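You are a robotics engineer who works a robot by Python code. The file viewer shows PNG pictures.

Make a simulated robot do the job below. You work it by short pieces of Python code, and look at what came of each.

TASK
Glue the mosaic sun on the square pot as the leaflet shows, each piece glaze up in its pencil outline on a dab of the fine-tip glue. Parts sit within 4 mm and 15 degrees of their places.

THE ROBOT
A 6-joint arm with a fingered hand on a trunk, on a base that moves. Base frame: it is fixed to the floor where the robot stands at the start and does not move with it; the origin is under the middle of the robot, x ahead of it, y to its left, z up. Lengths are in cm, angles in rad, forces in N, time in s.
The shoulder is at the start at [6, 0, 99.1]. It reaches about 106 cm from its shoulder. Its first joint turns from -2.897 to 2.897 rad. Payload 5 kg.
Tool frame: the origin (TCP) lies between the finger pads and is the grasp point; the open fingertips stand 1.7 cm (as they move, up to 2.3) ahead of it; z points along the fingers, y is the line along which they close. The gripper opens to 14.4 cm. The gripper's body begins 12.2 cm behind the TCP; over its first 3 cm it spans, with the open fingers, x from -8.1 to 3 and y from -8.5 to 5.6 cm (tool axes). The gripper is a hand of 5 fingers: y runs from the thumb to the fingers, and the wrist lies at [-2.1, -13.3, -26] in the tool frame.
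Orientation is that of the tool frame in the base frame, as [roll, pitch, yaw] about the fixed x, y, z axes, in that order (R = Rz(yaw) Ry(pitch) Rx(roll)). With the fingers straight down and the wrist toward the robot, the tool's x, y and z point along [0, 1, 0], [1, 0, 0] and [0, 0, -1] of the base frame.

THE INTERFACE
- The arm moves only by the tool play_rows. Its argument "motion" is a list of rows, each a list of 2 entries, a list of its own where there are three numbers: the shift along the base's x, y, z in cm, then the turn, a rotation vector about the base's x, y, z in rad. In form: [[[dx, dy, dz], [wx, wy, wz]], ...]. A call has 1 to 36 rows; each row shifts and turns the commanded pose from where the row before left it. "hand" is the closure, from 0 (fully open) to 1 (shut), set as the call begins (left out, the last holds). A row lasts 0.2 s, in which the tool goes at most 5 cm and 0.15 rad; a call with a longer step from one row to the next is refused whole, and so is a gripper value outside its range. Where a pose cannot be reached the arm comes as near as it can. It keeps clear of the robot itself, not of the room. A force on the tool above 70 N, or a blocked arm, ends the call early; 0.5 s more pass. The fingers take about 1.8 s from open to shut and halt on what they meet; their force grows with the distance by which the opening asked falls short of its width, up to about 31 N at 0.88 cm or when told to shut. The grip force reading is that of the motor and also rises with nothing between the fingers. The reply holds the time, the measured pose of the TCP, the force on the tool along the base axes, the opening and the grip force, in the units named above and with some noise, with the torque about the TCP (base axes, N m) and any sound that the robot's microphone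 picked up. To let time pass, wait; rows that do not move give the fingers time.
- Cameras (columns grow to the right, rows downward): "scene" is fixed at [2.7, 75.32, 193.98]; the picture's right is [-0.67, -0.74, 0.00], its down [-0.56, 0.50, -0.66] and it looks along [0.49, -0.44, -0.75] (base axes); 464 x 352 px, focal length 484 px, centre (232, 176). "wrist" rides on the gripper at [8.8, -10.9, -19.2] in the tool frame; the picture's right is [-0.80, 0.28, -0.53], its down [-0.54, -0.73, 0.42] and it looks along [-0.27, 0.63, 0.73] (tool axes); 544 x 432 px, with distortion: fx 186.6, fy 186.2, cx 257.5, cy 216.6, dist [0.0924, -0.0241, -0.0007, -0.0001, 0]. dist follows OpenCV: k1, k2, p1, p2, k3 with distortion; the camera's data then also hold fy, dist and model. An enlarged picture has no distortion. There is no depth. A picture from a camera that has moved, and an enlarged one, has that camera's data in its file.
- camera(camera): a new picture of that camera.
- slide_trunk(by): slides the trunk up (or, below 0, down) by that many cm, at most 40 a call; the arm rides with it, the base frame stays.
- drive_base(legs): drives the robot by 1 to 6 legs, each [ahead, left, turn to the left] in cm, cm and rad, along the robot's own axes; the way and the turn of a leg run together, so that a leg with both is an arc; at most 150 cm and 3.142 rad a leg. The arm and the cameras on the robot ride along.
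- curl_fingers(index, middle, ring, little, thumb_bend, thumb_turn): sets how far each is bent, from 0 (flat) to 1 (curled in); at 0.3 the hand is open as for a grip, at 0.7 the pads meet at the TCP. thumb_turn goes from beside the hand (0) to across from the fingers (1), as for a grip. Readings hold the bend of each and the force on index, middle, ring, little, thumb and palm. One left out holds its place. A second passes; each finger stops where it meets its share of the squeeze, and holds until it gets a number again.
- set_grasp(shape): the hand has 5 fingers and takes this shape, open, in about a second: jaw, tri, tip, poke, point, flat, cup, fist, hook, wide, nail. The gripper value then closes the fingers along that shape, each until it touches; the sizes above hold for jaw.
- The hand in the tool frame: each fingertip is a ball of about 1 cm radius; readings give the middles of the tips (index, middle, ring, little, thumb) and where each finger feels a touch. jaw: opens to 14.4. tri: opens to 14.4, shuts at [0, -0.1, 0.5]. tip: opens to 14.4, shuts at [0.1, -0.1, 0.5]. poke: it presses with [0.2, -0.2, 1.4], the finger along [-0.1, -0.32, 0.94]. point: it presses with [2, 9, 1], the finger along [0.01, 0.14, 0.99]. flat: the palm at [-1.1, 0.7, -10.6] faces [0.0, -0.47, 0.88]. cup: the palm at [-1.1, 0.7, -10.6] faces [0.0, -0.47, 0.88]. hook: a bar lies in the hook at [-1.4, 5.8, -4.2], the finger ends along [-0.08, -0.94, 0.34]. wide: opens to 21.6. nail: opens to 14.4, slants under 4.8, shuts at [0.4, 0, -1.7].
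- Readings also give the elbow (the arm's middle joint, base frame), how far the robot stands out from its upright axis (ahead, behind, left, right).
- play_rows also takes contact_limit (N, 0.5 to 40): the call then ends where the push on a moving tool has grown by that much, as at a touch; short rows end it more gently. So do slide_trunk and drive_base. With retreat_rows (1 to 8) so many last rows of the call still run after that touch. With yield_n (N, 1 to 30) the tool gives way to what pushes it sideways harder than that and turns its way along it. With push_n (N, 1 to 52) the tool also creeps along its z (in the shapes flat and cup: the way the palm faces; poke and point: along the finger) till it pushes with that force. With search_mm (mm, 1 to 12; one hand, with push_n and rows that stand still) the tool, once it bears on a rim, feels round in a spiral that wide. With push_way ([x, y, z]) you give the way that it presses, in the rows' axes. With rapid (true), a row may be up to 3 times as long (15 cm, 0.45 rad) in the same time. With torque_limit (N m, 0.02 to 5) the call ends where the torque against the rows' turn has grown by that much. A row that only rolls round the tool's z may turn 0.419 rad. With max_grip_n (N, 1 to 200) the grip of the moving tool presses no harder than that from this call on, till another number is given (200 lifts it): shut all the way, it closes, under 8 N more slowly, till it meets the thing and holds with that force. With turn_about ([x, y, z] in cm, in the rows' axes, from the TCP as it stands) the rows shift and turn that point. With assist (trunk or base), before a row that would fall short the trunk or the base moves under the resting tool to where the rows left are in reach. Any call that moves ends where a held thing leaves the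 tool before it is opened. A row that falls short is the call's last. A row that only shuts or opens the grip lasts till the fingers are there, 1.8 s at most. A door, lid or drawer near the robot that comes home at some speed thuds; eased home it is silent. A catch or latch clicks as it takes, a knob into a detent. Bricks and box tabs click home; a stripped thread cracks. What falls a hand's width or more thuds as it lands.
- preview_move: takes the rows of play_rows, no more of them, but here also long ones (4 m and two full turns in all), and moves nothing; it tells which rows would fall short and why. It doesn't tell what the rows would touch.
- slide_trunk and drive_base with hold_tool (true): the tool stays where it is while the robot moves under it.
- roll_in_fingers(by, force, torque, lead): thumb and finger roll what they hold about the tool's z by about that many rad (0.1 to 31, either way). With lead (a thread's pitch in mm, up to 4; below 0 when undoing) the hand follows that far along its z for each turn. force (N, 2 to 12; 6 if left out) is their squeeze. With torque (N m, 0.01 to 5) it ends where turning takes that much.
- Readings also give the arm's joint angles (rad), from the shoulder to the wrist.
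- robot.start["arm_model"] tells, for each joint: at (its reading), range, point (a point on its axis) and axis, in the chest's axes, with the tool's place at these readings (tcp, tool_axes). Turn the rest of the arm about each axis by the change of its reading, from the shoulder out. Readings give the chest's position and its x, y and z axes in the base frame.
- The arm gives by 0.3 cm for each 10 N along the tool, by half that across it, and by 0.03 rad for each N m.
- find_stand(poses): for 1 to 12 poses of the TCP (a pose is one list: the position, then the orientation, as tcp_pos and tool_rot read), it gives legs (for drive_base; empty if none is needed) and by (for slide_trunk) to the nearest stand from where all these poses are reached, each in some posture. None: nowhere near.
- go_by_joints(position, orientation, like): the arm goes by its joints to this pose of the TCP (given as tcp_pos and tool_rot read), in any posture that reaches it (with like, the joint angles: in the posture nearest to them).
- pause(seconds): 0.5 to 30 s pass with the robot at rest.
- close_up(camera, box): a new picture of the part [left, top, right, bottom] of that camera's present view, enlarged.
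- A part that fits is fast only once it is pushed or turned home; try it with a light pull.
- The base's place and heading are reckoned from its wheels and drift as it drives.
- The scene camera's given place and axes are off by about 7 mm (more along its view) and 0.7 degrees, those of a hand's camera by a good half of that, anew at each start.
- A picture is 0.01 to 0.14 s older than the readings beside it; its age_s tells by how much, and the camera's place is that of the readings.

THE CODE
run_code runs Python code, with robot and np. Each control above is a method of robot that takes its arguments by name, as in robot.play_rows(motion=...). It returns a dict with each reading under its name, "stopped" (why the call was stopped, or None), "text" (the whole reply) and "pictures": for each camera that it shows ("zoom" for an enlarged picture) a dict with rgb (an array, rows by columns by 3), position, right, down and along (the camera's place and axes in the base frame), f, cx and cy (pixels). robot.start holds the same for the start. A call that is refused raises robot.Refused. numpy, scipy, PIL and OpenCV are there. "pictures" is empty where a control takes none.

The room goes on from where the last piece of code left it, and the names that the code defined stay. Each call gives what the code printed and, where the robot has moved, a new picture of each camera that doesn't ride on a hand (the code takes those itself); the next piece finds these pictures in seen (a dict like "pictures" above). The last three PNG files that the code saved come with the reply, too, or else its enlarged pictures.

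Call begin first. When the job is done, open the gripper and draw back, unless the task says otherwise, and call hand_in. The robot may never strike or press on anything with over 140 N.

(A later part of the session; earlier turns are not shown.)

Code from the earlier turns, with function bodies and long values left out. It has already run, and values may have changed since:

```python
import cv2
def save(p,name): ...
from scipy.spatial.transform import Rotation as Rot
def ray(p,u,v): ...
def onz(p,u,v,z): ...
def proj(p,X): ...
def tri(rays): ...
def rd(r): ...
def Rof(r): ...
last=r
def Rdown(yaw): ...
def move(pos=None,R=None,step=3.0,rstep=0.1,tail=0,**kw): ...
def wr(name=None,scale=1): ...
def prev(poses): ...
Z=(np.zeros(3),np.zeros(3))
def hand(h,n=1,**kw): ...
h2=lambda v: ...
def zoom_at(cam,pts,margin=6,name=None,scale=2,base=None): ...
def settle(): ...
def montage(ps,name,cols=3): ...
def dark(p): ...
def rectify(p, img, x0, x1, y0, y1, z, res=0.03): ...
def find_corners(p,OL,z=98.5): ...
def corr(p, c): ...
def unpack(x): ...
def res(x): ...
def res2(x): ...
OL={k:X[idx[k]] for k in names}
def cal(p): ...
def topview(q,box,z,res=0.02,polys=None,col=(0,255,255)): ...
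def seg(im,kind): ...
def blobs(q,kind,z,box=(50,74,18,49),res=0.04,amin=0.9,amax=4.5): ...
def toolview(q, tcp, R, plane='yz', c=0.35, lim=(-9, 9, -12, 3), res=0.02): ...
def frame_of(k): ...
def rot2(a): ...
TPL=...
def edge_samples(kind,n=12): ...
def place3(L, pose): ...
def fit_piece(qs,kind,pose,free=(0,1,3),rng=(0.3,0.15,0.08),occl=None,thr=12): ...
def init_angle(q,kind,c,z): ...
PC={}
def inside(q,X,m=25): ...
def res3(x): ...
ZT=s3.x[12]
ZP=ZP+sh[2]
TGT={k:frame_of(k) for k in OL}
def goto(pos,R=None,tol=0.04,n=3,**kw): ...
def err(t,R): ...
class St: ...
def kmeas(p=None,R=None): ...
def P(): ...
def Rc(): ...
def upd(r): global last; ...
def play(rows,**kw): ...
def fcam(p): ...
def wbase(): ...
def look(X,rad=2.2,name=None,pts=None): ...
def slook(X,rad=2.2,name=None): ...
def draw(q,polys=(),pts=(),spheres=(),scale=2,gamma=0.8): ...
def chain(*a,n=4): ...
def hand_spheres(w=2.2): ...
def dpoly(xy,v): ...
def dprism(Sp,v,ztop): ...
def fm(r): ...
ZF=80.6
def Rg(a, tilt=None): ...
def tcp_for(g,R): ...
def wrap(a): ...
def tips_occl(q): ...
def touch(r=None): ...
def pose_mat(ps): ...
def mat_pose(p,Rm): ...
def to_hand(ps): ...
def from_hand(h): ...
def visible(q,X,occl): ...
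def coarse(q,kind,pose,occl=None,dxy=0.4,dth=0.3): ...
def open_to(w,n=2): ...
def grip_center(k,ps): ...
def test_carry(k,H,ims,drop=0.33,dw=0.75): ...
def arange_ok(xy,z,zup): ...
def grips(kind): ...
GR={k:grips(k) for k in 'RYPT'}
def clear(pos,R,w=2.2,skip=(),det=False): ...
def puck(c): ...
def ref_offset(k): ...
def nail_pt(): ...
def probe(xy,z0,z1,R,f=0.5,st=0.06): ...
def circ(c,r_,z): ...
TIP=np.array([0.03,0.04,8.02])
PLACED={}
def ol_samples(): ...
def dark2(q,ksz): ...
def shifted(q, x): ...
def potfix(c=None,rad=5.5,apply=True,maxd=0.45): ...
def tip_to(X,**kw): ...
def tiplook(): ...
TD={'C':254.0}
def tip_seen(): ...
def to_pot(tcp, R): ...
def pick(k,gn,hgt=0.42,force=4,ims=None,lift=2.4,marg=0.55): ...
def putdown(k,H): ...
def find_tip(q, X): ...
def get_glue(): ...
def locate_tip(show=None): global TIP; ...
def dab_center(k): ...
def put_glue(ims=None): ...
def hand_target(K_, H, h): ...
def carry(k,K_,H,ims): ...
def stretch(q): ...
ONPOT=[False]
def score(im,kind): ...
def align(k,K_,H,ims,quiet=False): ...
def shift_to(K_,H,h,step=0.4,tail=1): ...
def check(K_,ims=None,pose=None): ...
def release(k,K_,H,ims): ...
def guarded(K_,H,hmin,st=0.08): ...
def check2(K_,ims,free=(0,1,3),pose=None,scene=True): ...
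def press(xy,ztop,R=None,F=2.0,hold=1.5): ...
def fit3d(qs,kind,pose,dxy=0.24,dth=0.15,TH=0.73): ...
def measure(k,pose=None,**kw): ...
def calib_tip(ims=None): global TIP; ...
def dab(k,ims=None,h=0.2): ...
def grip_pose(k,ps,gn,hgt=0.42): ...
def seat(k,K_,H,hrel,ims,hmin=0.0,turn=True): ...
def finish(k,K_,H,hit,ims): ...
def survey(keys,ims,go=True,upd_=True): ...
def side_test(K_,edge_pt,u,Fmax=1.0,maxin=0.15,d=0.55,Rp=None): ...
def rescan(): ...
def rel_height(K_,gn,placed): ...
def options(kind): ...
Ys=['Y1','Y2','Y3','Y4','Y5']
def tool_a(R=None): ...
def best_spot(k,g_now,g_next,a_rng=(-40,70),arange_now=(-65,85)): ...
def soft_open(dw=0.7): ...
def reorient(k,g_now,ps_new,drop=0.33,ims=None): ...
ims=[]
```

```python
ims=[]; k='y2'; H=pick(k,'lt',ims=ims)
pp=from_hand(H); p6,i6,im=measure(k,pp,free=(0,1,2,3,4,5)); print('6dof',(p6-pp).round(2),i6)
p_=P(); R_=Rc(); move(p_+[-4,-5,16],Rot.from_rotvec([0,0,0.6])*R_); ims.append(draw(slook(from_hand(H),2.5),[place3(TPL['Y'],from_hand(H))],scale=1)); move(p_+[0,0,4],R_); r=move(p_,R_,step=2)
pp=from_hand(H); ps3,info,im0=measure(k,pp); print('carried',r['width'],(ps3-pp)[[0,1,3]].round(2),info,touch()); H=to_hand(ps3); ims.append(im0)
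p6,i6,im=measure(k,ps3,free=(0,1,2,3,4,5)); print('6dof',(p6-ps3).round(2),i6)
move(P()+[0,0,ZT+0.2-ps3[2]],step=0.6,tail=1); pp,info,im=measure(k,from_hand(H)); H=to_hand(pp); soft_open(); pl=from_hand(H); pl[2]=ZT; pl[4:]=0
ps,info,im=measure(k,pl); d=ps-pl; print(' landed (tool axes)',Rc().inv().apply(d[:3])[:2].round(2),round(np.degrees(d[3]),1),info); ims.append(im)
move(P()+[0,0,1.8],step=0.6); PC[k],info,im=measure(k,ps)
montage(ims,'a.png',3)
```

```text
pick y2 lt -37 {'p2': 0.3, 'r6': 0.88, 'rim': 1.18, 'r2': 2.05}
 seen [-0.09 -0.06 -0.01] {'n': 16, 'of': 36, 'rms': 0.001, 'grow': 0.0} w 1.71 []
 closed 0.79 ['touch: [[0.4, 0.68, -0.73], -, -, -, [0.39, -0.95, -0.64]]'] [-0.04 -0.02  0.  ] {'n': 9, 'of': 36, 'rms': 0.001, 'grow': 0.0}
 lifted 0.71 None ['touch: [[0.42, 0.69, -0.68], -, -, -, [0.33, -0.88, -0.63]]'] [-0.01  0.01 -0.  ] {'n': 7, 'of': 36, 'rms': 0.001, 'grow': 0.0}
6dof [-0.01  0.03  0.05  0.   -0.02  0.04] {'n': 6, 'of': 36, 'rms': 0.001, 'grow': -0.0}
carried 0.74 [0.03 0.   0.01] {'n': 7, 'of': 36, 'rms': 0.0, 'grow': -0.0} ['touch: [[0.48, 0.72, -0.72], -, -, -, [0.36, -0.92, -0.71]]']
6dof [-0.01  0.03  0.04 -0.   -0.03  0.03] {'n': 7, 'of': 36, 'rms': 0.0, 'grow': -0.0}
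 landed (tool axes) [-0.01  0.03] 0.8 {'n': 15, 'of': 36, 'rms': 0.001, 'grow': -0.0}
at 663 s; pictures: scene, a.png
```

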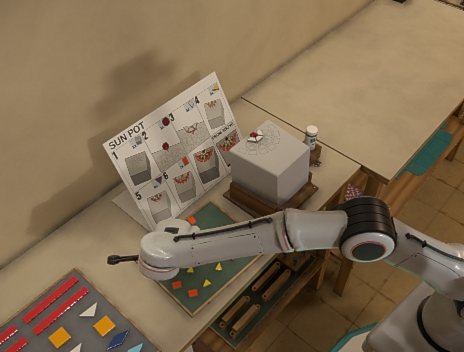

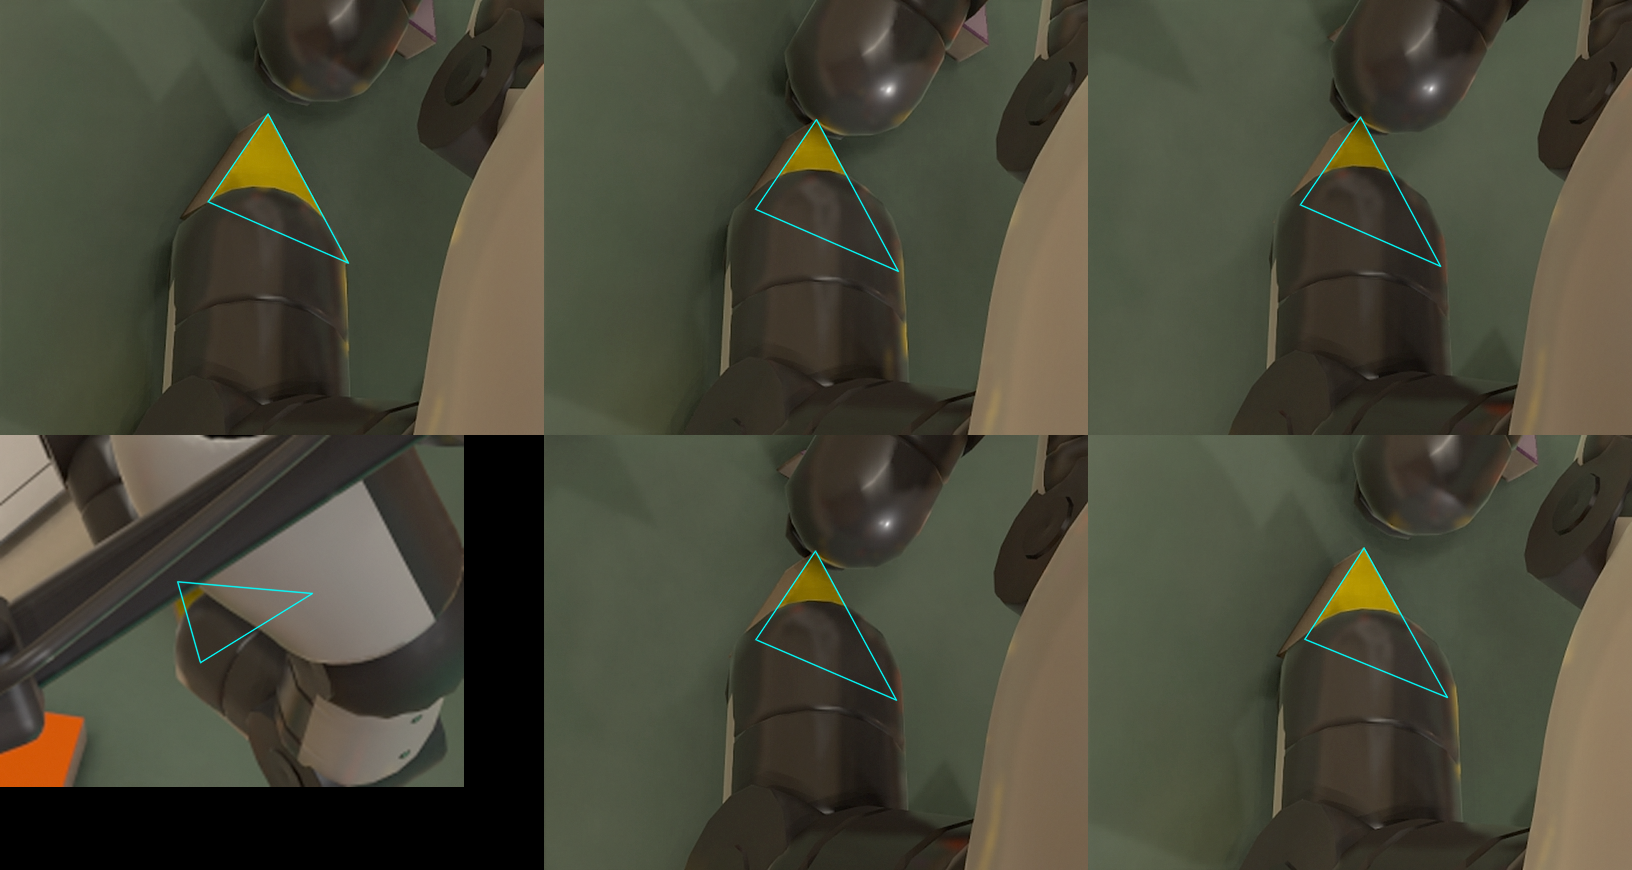

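```python
def edge_samples(kind,n=20):
    v=TPL[kind]; pts=[];nr=[]
    if kind=='C': n=4
    for i in range(len(v)):
        a,b=v[i],v[(i+1)%len(v)]; t=(b-a)/np.linalg.norm(b-a); nn=np.array([-t[1],t[0]])
        if nn@(a+b)<0: nn=-nn
        for s in np.linspace(0.07,0.93,n): pts.append(a+(b-a)*s); nr.append(nn)
    return np.array(pts),np.array(nr)
for a in (-104,-109,-114):
    R=Rg(np.radians(a)); print(a,prev([([65,41,87],Rc()),([65,38,104.5],Rg(np.radians((a-37)/2))),([70.4,6,104],R),([70.4,6,99],R)])[:150])
def end_point(q,X,r0=7):
    g=cv2.GaussianBlur(q['rgb'],(0,0),1).astype(int); u0=proj(q,X)[0]; u1=proj(q,X+[0,0,0.5])[0]; ax=(u0-u1)/np.linalg.norm(u0-u1)
    bg=np.median(g.max(2)); m=(g.max(2)<0.55*bg).astype(np.uint8); m=cv2.morphologyEx(m,cv2.MORPH_OPEN,cv2.getStructuringElement(cv2.MORPH_ELLIPSE,(7,7)))
    n,lab=cv2.connectedComponents(m); yy,xx=np.nonzero(m)
    if len(yy)==0: return None
    pts=np.c_[xx,yy]; dd=np.linalg.norm(pts-(u0+u1)/2,axis=1); pxcm=q['f']/np.linalg.norm(X-q['position'])
    if dd.min()>0.6*pxcm: return None
    l=lab[tuple(pts[dd.argmin()][::-1])]; pts=pts[lab[yy,xx]==l]; al=pts@ax
    e=pts[al>al.max()-3].mean(0); return e-ax*0.07*pxcm
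def locate_tip(show=None):
    global TIP
    X=P()+Rc().apply(TIP); s=slook(X,1.6); q=look(X,1.0); es=end_point(s,X); o,d=ray(s,*es); Xn=o+d*((X[2]-o[2])/d[2]); ew=end_point(q,Xn); used='scene'
    if ew is not None:
        X2,e=tri([(o,d),ray(q,*ew)])
        if max(e)<0.06 and abs(X2[2]-X[2])<0.3: Xn=X2; used='both'
    new=Rc().inv().apply(Xn-P()); print(' tip',new.round(2),used); assert np.linalg.norm(new[:2])<1.0; TIP=new
    if show is not None: show+=[draw(s,[],[Xn],scale=1),draw(q,[],[Xn],scale=1)]
def calib_tip(ims=None):
    global TIP
    TIP=np.array([0.0,0.1,7.97]); tip_to([64.0,1.5,ZP+4],step=3.5); tip_to([64.0,1.5,ZP+2.2],step=2,tail=1); potfix(np.array([68.,4.]),rad=5); locate_tip(ims)
def dab(k,ims=None,h=0.2):
    c=dab_center(k); tip_to(np.r_[c,ZP+1.8],step=2); potfix(c+[-0.5,1.5],rad=5); log=[]
    for z in (1.2,0.75,h):
        X=P()+Rc().apply(TIP); e=X[:2]-c; log.append(e.round(2)); g=(1 if z>1 else 0.6) if np.linalg.norm(e)>0.07 else 0
        r=play([(np.r_[-g*e,ZP+z-X[2]],(0,0,0)),Z]+([Z] if z==h else [])); potfix(c+[-0.5,1.5],rad=5)
    TD[k]=r['clock']; print(' dab',k,log,(P()+Rc().apply(TIP)-np.r_[c,ZP]).round(2),r['clock'])
    move(P()+[0,0,1.8-h],step=0.8)
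    if ims is not None: ims.append(draw(slook(np.r_[c,ZP],1.6),[],[np.r_[c,ZP+0.05]],scale=1))
ims=[]; get_glue(); calib_tip(ims); montage(ims,'a.png',2)
```

```text
-104 would fall short: row 2, 3 (row 2: the arm is stretched; short by 3.8 cm and 0.105 rad; another posture of the arm reaches the last pose; with assist 
-109 would fall short: row 2, 3 (row 2: the arm is stretched; short by 4.5 cm and 0.122 rad; another posture of the arm reaches the last pose; with assist 
-114 would fall short: row 2, 3 (row 2: the arm is stretched; short by 5.2 cm and 0.157 rad; another posture of the arm reaches the last pose; with assist 
bottle 2.92 [1.7, 2.6, 0.0, 0.0, 3.5, 0.1] ['touch: [[0.77, 1.35, 0.54], [-0.93, 1.61, 0.55], -, -, [0.01, -1.82, 0.36]]']
 weight [-0.37, 0.24, -0.36] 2.85
 tip [-0.11 -0.11  8.04] both
at 684 s; pictures: scene, a.png
```

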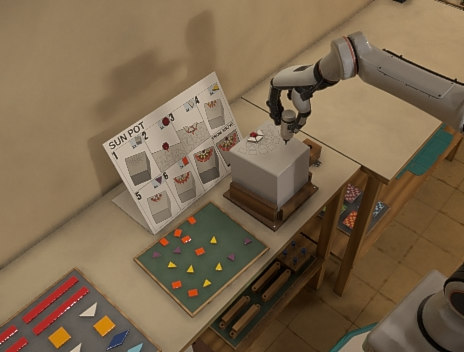

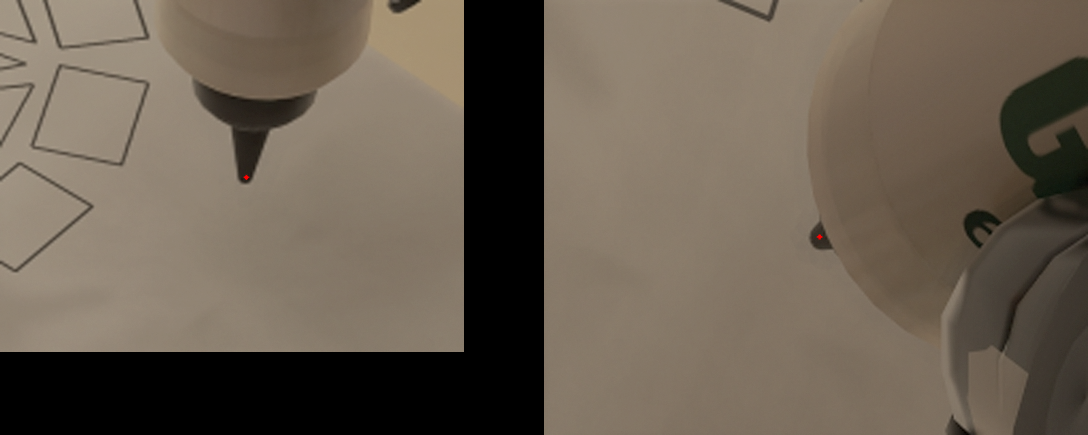

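```python
def carry(k,K_,H,ims):
    t,R=hand_target(K_,H,1.6)
    move(P()+[0,2 if P()[1]<25 else 0,4],step=2.5)
    mid=np.clip(0.5*(tool_a()+tool_a(R)),-0.5,0.6)
    move([63,27,104.0],Rg(mid),step=3.5,rstep=0.12); move(np.r_[t[:2],104.0],R,step=3.5,rstep=0.12); 
    assert np.linalg.norm(P()[:2]-t[:2])<0.5 and (Rc()*R.inv()).magnitude()<0.02, 'not there'
    move(t,R,step=1.5)
    assert np.linalg.norm(P()-t)<0.5 and (Rc()*R.inv()).magnitude()<0.02, 'not there'
    return align(k,K_,H,ims)
oks=[]
for a in (-104,-109):
    R=Rg(np.radians(a)); s=prev([([63,27,104],Rg(-0.5)),([70.4,6,104],R),([70.4,6,99],R),([70.4,6,104.5],R),([66,27,104.5],Rg(0))]); print(a,s[:150]); oks.append(s.startswith('every'))
if all(oks):
    ims=[]; dab('Y4',ims,0.25); dab('Y3',ims,0.25); put_glue(ims); montage(ims,'a.png',3); print(last['clock'])
```

```text
-104 every row is in reach
-109 would fall short: row 2, 4 (row 2: joint 5 at its end (1 is at the shoulder); short by 0.8 cm and 0.052 rad; another posture of the arm reaches the la
at 684 s; pictures: scene
```

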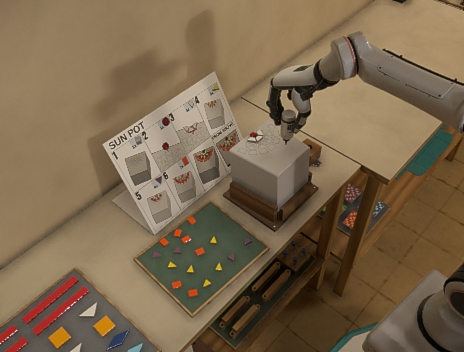

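```python
ims=[]; dab('Y3',ims,0.25); dab('Y2',ims,0.25); put_glue(ims); montage(ims,'a.png',3); print(last['clock'])
```

```text
dab Y3 [array([-0.08, -0.02]), array([ 0.13, -0.06]), array([0.08, 0.01])] [0.07 0.04 0.19] 686.8
 dab Y2 [array([-0.14,  0.13]), array([ 0.09, -0.04]), array([-0.11, -0.05])] [ 0.1  -0.01  0.22] 690.7
 seat [ 68.85 -16.21  89.7 ] None [-0.08, 0.24, -0.76] [0.3, -0.3, -1.0]
704.6
at 705 s; pictures: scene, a.png
```

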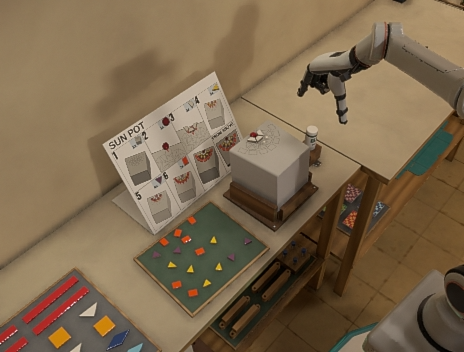

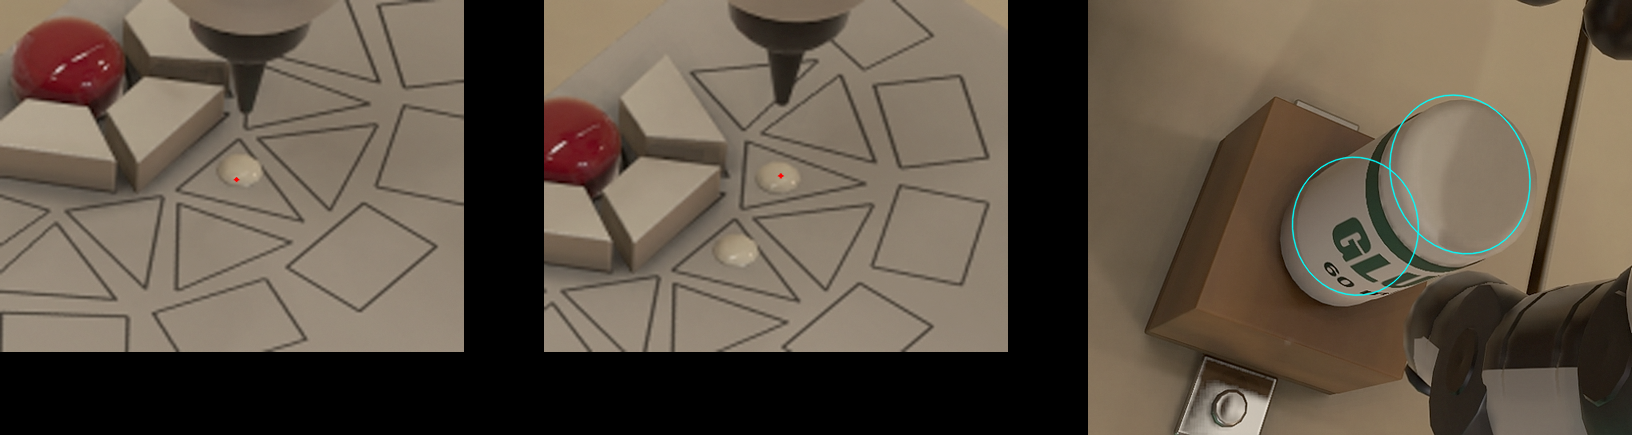

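```python
def release(k,K_,H,ims):
    c,th=TGT[K_]; r=soft_open(); print(' released at',r['clock'],'glue age',round(r['clock']-TD[K_]))
    PLACED[K_]=np.r_[c,ZP+0.73,th,0,0]
    move(P()+[0,0,1.0],step=0.5); ps,i2=check(K_,ims)
    if i2['n']>=10 and i2['rms']<0.013: PLACED[K_]=ps
    return ps
def finish(k,K_,H,hit,ims):
    if hit and align.h>0.12: play([((0,0,0.16),(0,0,0)),Z]); H=align(k,K_,H,None)
    assert np.linalg.norm(align.off)<0.15 and align.h<0.58
    return release(k,K_,H,ims)
ims=[]; k='y1'; H=pick(k,'lt',ims=ims); PC.pop(k); ims=ims[2:]; H=carry(k,'Y3',H,ims); H,hit=seat(k,'Y3',H,0.35,ims,hmin=0.15); montage(ims,'a.png',3); print(last['clock'])
```

```text
pick y1 lt 68 {'r5': 0.83, 'r4': 2.1, 'pot': 2.85, 'p3': 2.92}
 seen [0.05 0.14 0.  ] {'n': 27, 'of': 60, 'rms': 0.002, 'grow': -0.0} w 1.82 []
 closed 0.85 ['touch: [[0.37, 0.75, -0.6], -, -, -, [0.32, -1.01, -0.69]]'] [-0.02 -0.04  0.01] {'n': 16, 'of': 60, 'rms': 0.001, 'grow': -0.0}
 lifted 0.85 None ['touch: [[0.3, 0.68, -0.69], -, -, -, [0.32, -0.91, -0.71]]'] [0.01 0.03 0.  ] {'n': 16, 'of': 60, 'rms': 0.001, 'grow': -0.0}
 align [-0.08, 0.03, 0.01] 283 | hand [0.19 0.06 0.01] 17 0.003 -0.0 | off [-0.04  0.12] h 1.62 0.3 0.78
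 align [0.0, 0.05, 0.01] 261 | hand [-0. -0. -0.] 16 0.004 -0.0 | off [0.01 0.04] h 0.97 -0.2 0.78
 align [0.04, 0.02, 0.07] 247 | hand [-0.01  0.    0.01] 16 0.002 -0.0 | off [0.06 0.06] h 0.65 0.2 0.78
 align [0.01, -0.03, -0.01] 244 | hand [ 0. -0. -0.] 17 0.003 -0.0 | off [ 0.03 -0.02] h 0.56 0.1 0.77
 down to h 0.16 hit True [-0.12, -0.17, 1.04] [2.3 2.4] [2.9, 0.0, 0.0, 0.0, 2.7, 0.0] ['touch: [[0.43, 0.79, -0.54], -, -, -, [0.31, -0.85, -0.7]]']
 align [-0.0, 0.02, -0.02] 238 | hand [-0.04 -0.02 -0.  ] 13 0.004 0.0 | off [ 0.   -0.03] h 0.13 0.1 0.75
732.4
at 732 s; pictures: scene, a.png
```

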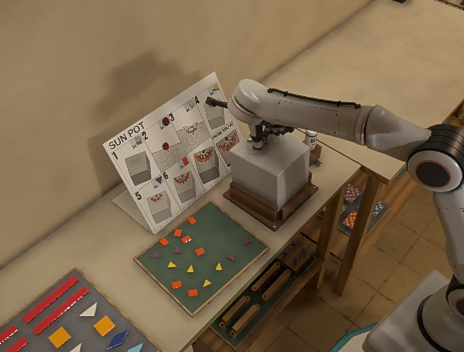

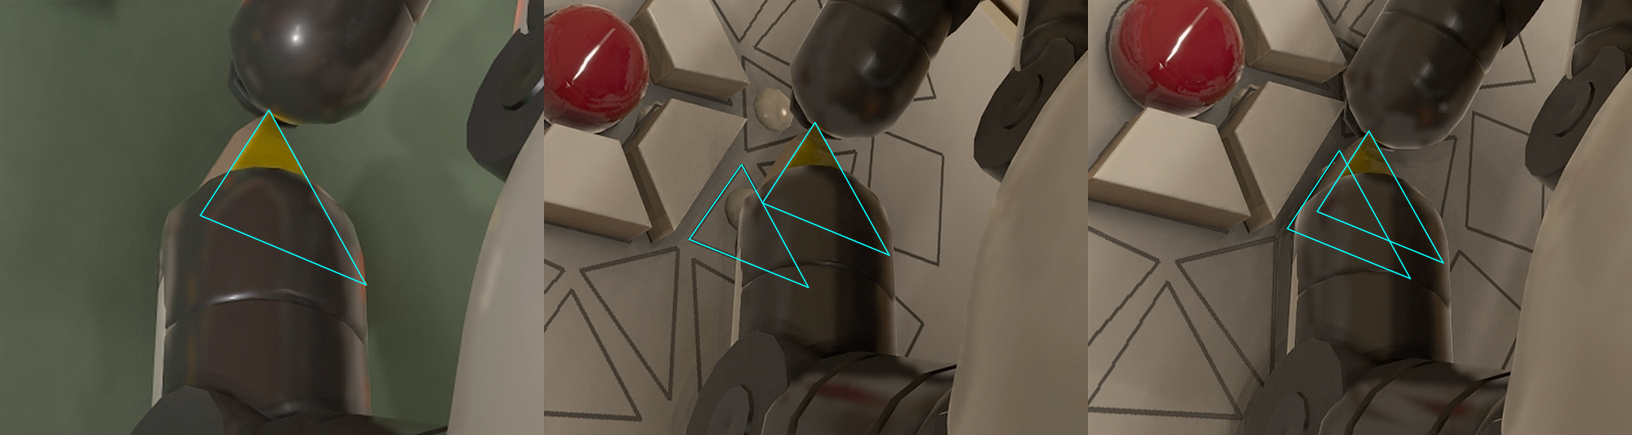

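```python
ims=[]; ps=release(k,'Y3',H,ims); press(PLACED['Y3'][:2],ZP+0.73,Rg(tool_a(),0)); ps,i2=check('Y3',ims,PLACED['Y3']); montage(ims,'a.png',2); print(last['clock'])
```

```text
released at 734.8 glue age 48
 check Y3 off [ 0.   -0.08] -0.2 {'n': 27, 'of': 60, 'rms': 0.002, 'grow': -0.012} True
 press: first -0.27 end -0.41 [3.4, 0.0, 0.1, 0.0, 0.1, 0.0] [-0.2, 1.0, 4.2] ['touch: [[0.9, 1.05, -0.4], -, -, -, -]']
 check Y3 off [0.01 0.01] -0.6 {'n': 48, 'of': 60, 'rms': 0.001, 'grow': -0.0} True
743.3
at 743 s; pictures: scene, a.png
```

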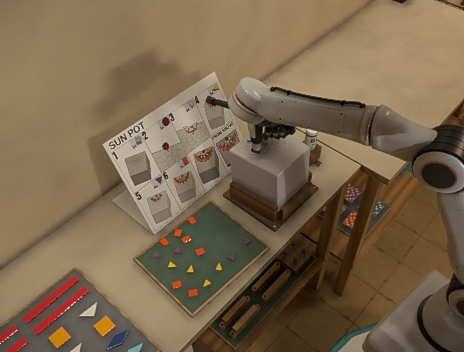

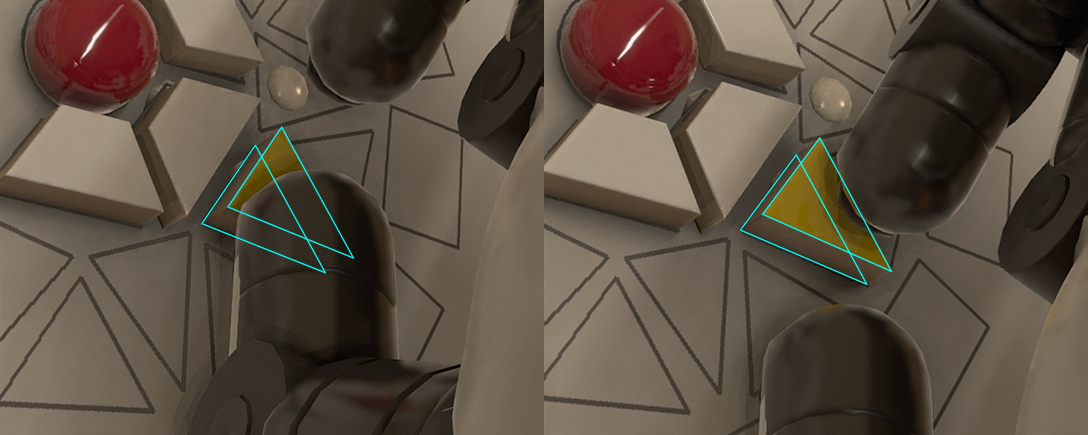

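```python
PLACED['Y3']=ps
def do_piece(k,gn,K_,ims,hmin=None,hgt=0.42):
    hp=rel_height(K_,gn,list(PLACED)); hmin=(hp+0.04 if hp>0.05 else 0.0) if hmin is None else hmin; print('==',k,gn,K_,'h',hp)
    if P()[2]>97: move([P()[0],P()[1],104.0],step=2.5)
    tmp=[]; H=pick(k,gn,ims=tmp,hgt=hgt); ims.append(tmp[-1]); PC.pop(k); G['H']=H
    H=carry(k,K_,H,None); G['H']=H; H,hit=seat(k,K_,H,max(hmin,0.2)+0.05,ims,hmin=hmin); G['H']=H
    if hit and align.h>0.17: play([((0,0,0.16),(0,0,0)),Z]); H=align(k,K_,H,None)
    assert np.linalg.norm(align.off)<0.15 and align.h<0.58
    ps=release(k,K_,H,ims); d=ps[:2]-TGT[K_][0]; assert np.linalg.norm(d)<0.25 and abs(wrap(2*(ps[3]-TGT[K_][1]))/2)<0.17,'look first'
    press(PLACED[K_][:2],ZP+0.73,Rg(tool_a(),0)); ps,i2=check(K_,ims,PLACED[K_])
    if i2['n']>=20 and i2['rms']<0.01: PLACED[K_]=ps
G={}; ims=[]
try: do_piece('y3','lt','Y2',ims)
finally: montage(ims,'a.png',2); print(last['clock'])
```

```text
== y3 lt Y2 h 0.16
pick y3 lt 66 {'y4': 1.17, 'y2': 1.36, 'r6': 1.75, 'y5': 2.36}
 seen [-0.03  0.1  -0.  ] {'n': 29, 'of': 60, 'rms': 0.001, 'grow': -0.044} w 1.63 []
 closed 0.78 ['touch: [[0.29, 0.63, -0.76], -, -, -, [-0.09, -0.95, -0.68]]'] [ 0.01  0.02 -0.01] {'n': 13, 'of': 60, 'rms': 0.001, 'grow': -0.0}
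 lifted 0.78 None ['touch: [[0.37, 0.64, -0.72], -, -, -, [-0.01, -0.84, -0.65]]'] [ 0.01  0.   -0.  ] {'n': 13, 'of': 60, 'rms': 0.001, 'grow': -0.0}
 align [-0.02, 0.03, -0.1] 265 | hand [0.03 0.05 0.05] 16 0.004 -0.0 | off [0.02 0.15] h 1.47 2.7 0.67
 align [0.01, -0.06, 0.04] 254 | hand [ 0.    0.01 -0.01] 18 0.004 0.0 | off [ 0.01 -0.07] h 0.89 -0.2 0.67
 align [-0.01, 0.04, -0.02] 253 | hand [-0.   -0.    0.01] 17 0.004 -0.0 | off [-0.01  0.01] h 0.46 0.3 0.67
 down to h 0.2 hit False [0.05, -0.09, -0.18] [3.9 3.6] [3.9, 0.0, 0.0, 0.0, 3.7, 0.0] ['touch: [[0.28, 0.67, -0.65], -, -, -, [0.26, -0.9, -0.75]]']
 align [-0.03, 0.02, 0.04] 253 | hand [-0.  0.  0.] 16 0.005 -0.0 | off [-0.04  0.02] h 0.26 0.3 0.67
 released at 770.0 glue age 79
 check Y2 off [-0.04  0.06] -1.6 {'n': 24, 'of': 60, 'rms': 0.004, 'grow': 0.0} True
 press: first -0.2 end -0.27 [3.0, 0.1, 0.1, 0.0, 0.0, 0.1] [-0.1, -1.0, 2.9] ['touch: [[0.86, 1.11, -0.48], -, -, -, -]']
 check Y2 off [-0.06  0.09] -1.2 {'n': 48, 'of': 60, 'rms': 0.002, 'grow': -0.001} True
777.4
at 777 s; pictures: scene, a.png
```

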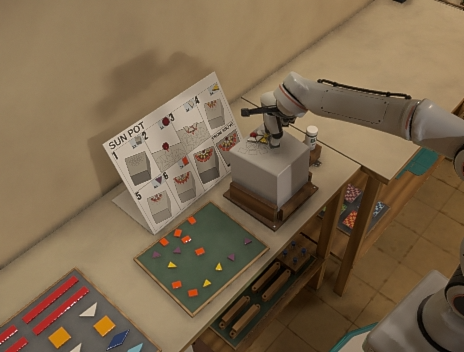

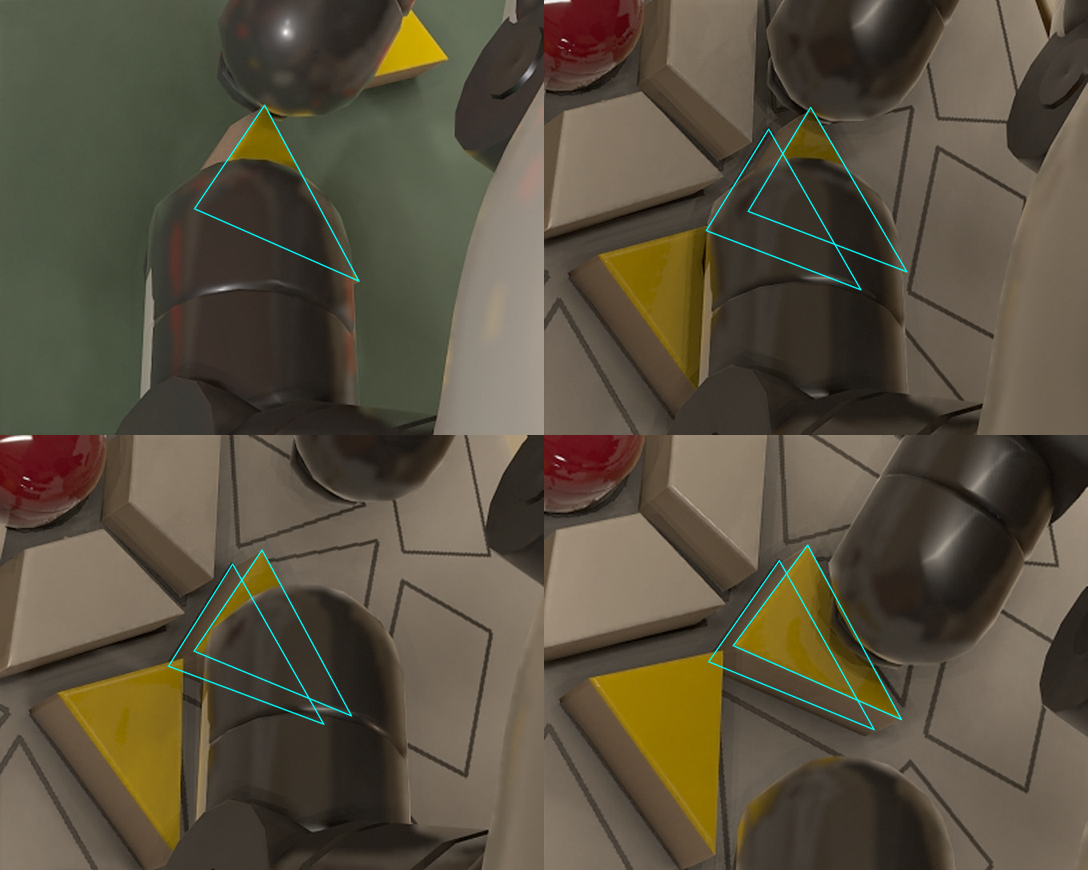

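```python
def glue_trip(keys,ims):
    get_glue(); calib_tip()
    for K_ in keys: dab(K_,ims,0.25)
    put_glue(ims)
ims=[]
try:
    glue_trip(['Y1','Y4'],ims); do_piece('y4','lt','Y1',ims)
finally: montage(ims,'a.png',3); print(last['clock'])
```

```text
bottle 2.82 [1.5, 1.5, 0.0, 0.1, 2.3, 0.0] ['touch: [[0.81, 1.4, 0.63], [-0.87, 1.52, 0.56], -, -, [0.02, -1.95, 0.51]]']
 weight [-0.32, -0.12, 0.33] 2.78
 tip [-0.17  0.08  7.97] scene
 dab Y1 [array([-0.02, -0.03]), array([0.02, 0.  ]), array([-0.  , -0.03])] [ 0.04 -0.05  0.26] 801.2
 dab Y4 [array([-0.01,  0.03]), array([0.01, 0.1 ]), array([-0.01,  0.02])] [ 0.08 -0.02  0.23] 805.0
 seat [ 68.82 -16.13  89.7 ] None [0.32, -0.05, -0.49] [0.0, -0.1, 0.3]
== y4 lt Y1 h 0.08
pick y4 lt 68 {'p4': 0.84, 'rim': 1.38, 'y5': 1.8, 'r5': 3.35}
 seen [0.03 0.1  0.  ] {'n': 24, 'of': 60, 'rms': 0.002, 'grow': 0.0} w 1.85 []
 closed 0.92 ['touch: [[0.47, 0.83, -0.78], -, -, -, [0.66, -0.97, -0.77]]'] [-0.04  0.04  0.  ] {'n': 17, 'of': 60, 'rms': 0.001, 'grow': 0.0}
 lifted 0.92 None ['touch: [[0.49, 0.84, -0.73], -, -, -, [0.61, -0.88, -0.67]]'] [-0.02  0.   -0.  ] {'n': 18, 'of': 60, 'rms': 0.004, 'grow': 0.0}
 align [-0.01, 0.0, 0.04] 339 | hand [0.   0.04 0.01] 16 0.003 -0.0 | off [-0.    0.03] h 1.65 0.5 0.84
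 align [0.16, 0.12, -0.02] 316 | hand [-0. -0. -0.] 16 0.003 -0.0 | off [0.16 0.13] h 0.82 0.0 0.84
 align [-0.06, 0.02, 0.02] 313 | hand [-0.  0. -0.] 16 0.003 -0.0 | off [-0.02  0.07] h 0.49 -0.0 0.84
 down to h 0.17 hit True [-0.5, 0.54, 1.21] [2.  1.9] [2.0, 0.1, 0.0, 0.0, 3.5, 0.1] ['touch: [[0.62, 0.71, -0.63], -, -, -, [0.58, -1.19, -0.7]]']
 align [-0.0, -0.02, 0.06] 313 | hand [-0.08  0.07 -0.01] 14 0.002 -0.0 | off [-0.1   0.11] h 0.23 -0.7 0.73
 align [-0.04, 0.02, -0.1] 311 | hand [ 0.01 -0.    0.01] 15 0.002 0.0 | off [-0.14  0.13] h 0.29 -0.3 0.71
843.6
Traceback (most recent call last):
  File "code105", line 7, in <module>
    glue_trip(['Y1','Y4'],ims); do_piece('y4','lt','Y1',ims)
                                ~~~~~~~~^^^^^^^^^^^^^^^^^^^^
  File "code104", line 8, in do_piece
    assert np.linalg.norm(align.off)<0.15 and align.h<0.58
           ^^^^^^^^^^^^^^^^^^^^^^^^^^^^^^^^^^^^^^^^^^^^^^^
AssertionError
at 844 s; pictures: scene, a.png
```

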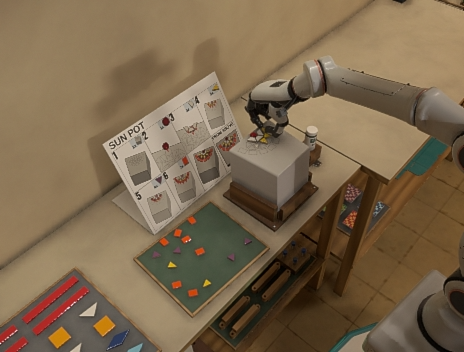

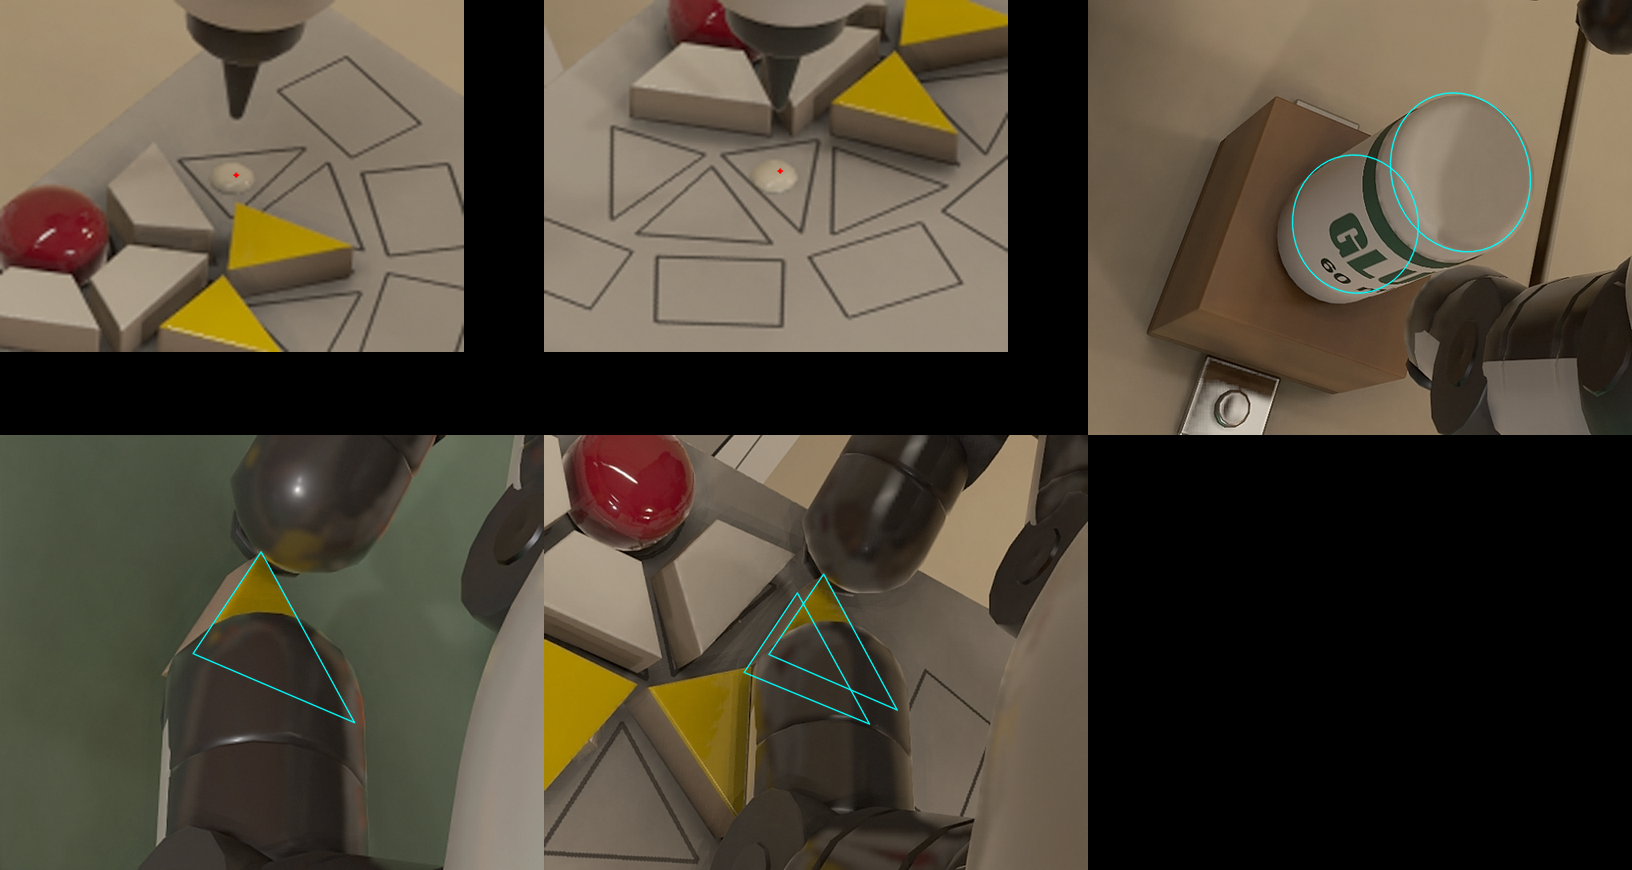

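```python
H=G['H']; pp=from_hand(H); q=look(pp,2.0); s=slook(pp,2.0); oc=tips_occl(q)
p2,i2=fit_piece([q,s],'Y',pp,free=(0,1,2,3),rng=(0.2,0.12,0.08),occl=[oc,oc]); print((p2-pp).round(2),i2,(p2[:2]-TGT['Y1'][0]).round(2),p2[2]-0.73-ZP,last['fingertips'][0],last['fingertips'][4],last['finger forces'],touch())
montage([draw(q,[place3(TPL['Y'],p2),OL['Y1']],scale=1),draw(s,[place3(TPL['Y'],p2),OL['Y1']],scale=1),draw(s,scale=1)],'a.png',3)
```

```text
[ 0.1  -0.05 -0.12 -0.    0.    0.  ] {'n': 39, 'of': 120, 'rms': 0.003, 'grow': -0.0} [-0.04  0.09] 0.1728363562604045 [0.48, 1.41, -1.54] [0.35, -1.53, -1.73] [1.9, 0.0, 0.0, 0.1, 1.9, 0.1] ['touch: [[0.57, 0.87, -0.54], -, -, -, [0.56, -0.89, -0.7]]']
at 844 s; pictures: a.png
```

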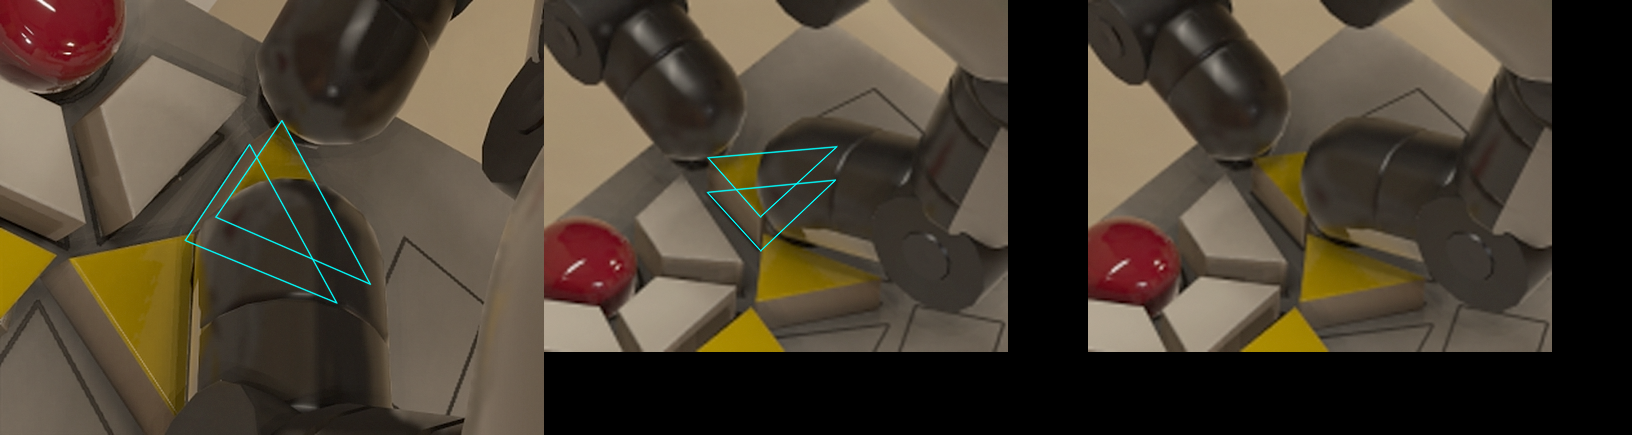

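```python
H=to_hand(p2); ims=[]
ps=release('y4','Y1',H,ims); press(PLACED['Y1'][:2],ZP+0.73,Rg(tool_a(),0)); ps,i2=check('Y1',ims,PLACED['Y1']); PLACED['Y1']=ps
def align(k,K_,H,ims,quiet=False):
    ONPOT[0]=True; kind=K_[0]
    info,q=potfix(TGT[K_][0]+Rc().apply([1.5,0,0])[:2],rad=5)
    if not(info and info['good']): info,q=potfix(np.array([69.5,4.]),rad=7.5)
    assert info and info['good'],info
    pp=from_hand(H); ps,i2,im=measure(k,pp,dxy=0.24,dth=0.15); ONPOT[0]=False; c,th=TGT[K_]; q=measure.q
    okf=i2['n']>=10 and i2['rms']<0.013; two=''
    if okf and kind!='T':
        s=slook(ps,2.0); oc=[(P()+Rc().apply(h[:3]),h[3]) for h in hand_spheres(last['width']) if h[3]>0.5]
        L,N=edge_samples(kind); nv=visible(s,place3(L,ps),oc).sum()
        if nv>=14:
            p2,i3=fit_piece([q,s],kind,ps,free=(0,1,2,3),rng=(0.22,0.12,0.08),occl=[tips_occl(q),oc])
            if i3['n']>=i2['n']+10 and i3['rms']<0.008 and abs(p2[2]-ps[2])<0.3: two='dz %.2f'%(p2[2]-ps[2]); ps=p2
    if okf: H=to_hand(ps)
    else: print(' FIT REJECTED',i2); ps=pp
    e=wrap(ps[3]-th); e=wrap(2*e)/2 if kind=='R' else e
    print(' align',info['x'],info['n'],'| hand',(ps-pp)[[0,1,3]].round(2),i2['n'],i2['rms'],two,'| off',(ps[:2]-c).round(2),'h',round(ps[2]-0.73-ZP,2),round(np.degrees(e),1),last['width'],last['fingertips'][0][2],last['fingertips'][4][2])
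    if ims is not None: ims.append(draw(q,[place3(TPL[kind],ps),OL[K_]],scale=1))
    align.ok=okf; align.off=ps[:2]-c; align.h=ps[2]-0.73-ZP; return H
try: do_piece('y5','mt','Y4',ims)
finally: montage(ims,'a.png',3); print(last['clock'])
```

```text
released at 845.8 glue age 45
 check Y1 off [-0.08  0.15] 0.2 {'n': 29, 'of': 60, 'rms': 0.001, 'grow': -0.003} True
 press: first -0.27 end -0.34 [1.4, 0.0, 0.0, 0.0, 0.1, 0.1] [-0.2, -0.7, 2.5] ['touch: [[0.9, 1.18, -0.56], -, -, -, -]']
 check Y1 off [-0.09  0.14] 0.1 {'n': 44, 'of': 60, 'rms': 0.003, 'grow': 0.002} True
== y5 mt Y4 h 0.32
pick y5 mt -15 {'rim': 0.56, 'r7': 2.32, 'r5': 3.55, 'p4': 4.41}
 seen [ 0.07 -0.18 -0.01] {'n': 38, 'of': 60, 'rms': 0.001, 'grow': -0.003} w 1.64 []
 closed 0.98 ['touch: [[0.69, 0.79, -0.82], -, -, -, [0.81, -0.84, -0.81]]'] [0.22 0.16 0.01] {'n': 31, 'of': 60, 'rms': 0.001, 'grow': -0.004}
 lifted 0.98 None ['touch: [[0.74, 0.81, -0.83], -, -, -, [0.87, -0.91, -0.82]]'] [ 0.    0.01 -0.  ] {'n': 31, 'of': 60, 'rms': 0.001, 'grow': -0.004}
 align [-0.08, -0.02, -0.09] 240 | hand [-0.08  0.06 -0.02] 32 0.001 dz 0.06 | off [-0.22  0.02] h 1.56 -1.5 0.97 -1.57 -1.78
 align [-0.03, 0.06, 0.05] 231 | hand [-0.01  0.    0.  ] 32 0.001 dz 0.01 | off [-0.04  0.06] h 1.08 0.3 0.97 -1.57 -1.78
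 align [0.02, 0.01, -0.15] 214 | hand [ 0.02 -0.    0.  ] 32 0.001 dz -0.02 | off [0.03 0.02] h 0.45 0.3 0.97 -1.57 -1.78
 down to h 0.36 hit False [-0.37, 0.09, -0.43] [2.  2.1] [1.9, 0.0, 0.0, 0.0, 2.0, 0.0] ['touch: [[0.69, 0.84, -0.68], -, -, -, [0.41, -0.83, -0.83]]']
 align [-0.02, -0.05, 0.07] 206 | hand [-0.01 -0.   -0.  ] 32 0.001 dz 0.01 | off [-0.01 -0.04] h 0.44 0.3 0.97 -1.57 -1.78
 released at 874.4 glue age 69
 check Y4 off [-0.06  0.06] 1.0 {'n': 48, 'of': 60, 'rms': 0.001, 'grow': -0.003} True
 press: first -0.13 end -0.27 [2.4, 0.0, 0.0, 0.0, 0.0, 0.0] [0.1, -0.1, 2.7] ['touch: [[0.91, 1.28, -0.61], -, -, -, -]']
 check Y4 off [-0.09  0.06] 0.9 {'n': 40, 'of': 60, 'rms': 0.001, 'grow': -0.0} True
881.9
at 882 s; pictures: scene, a.png
```

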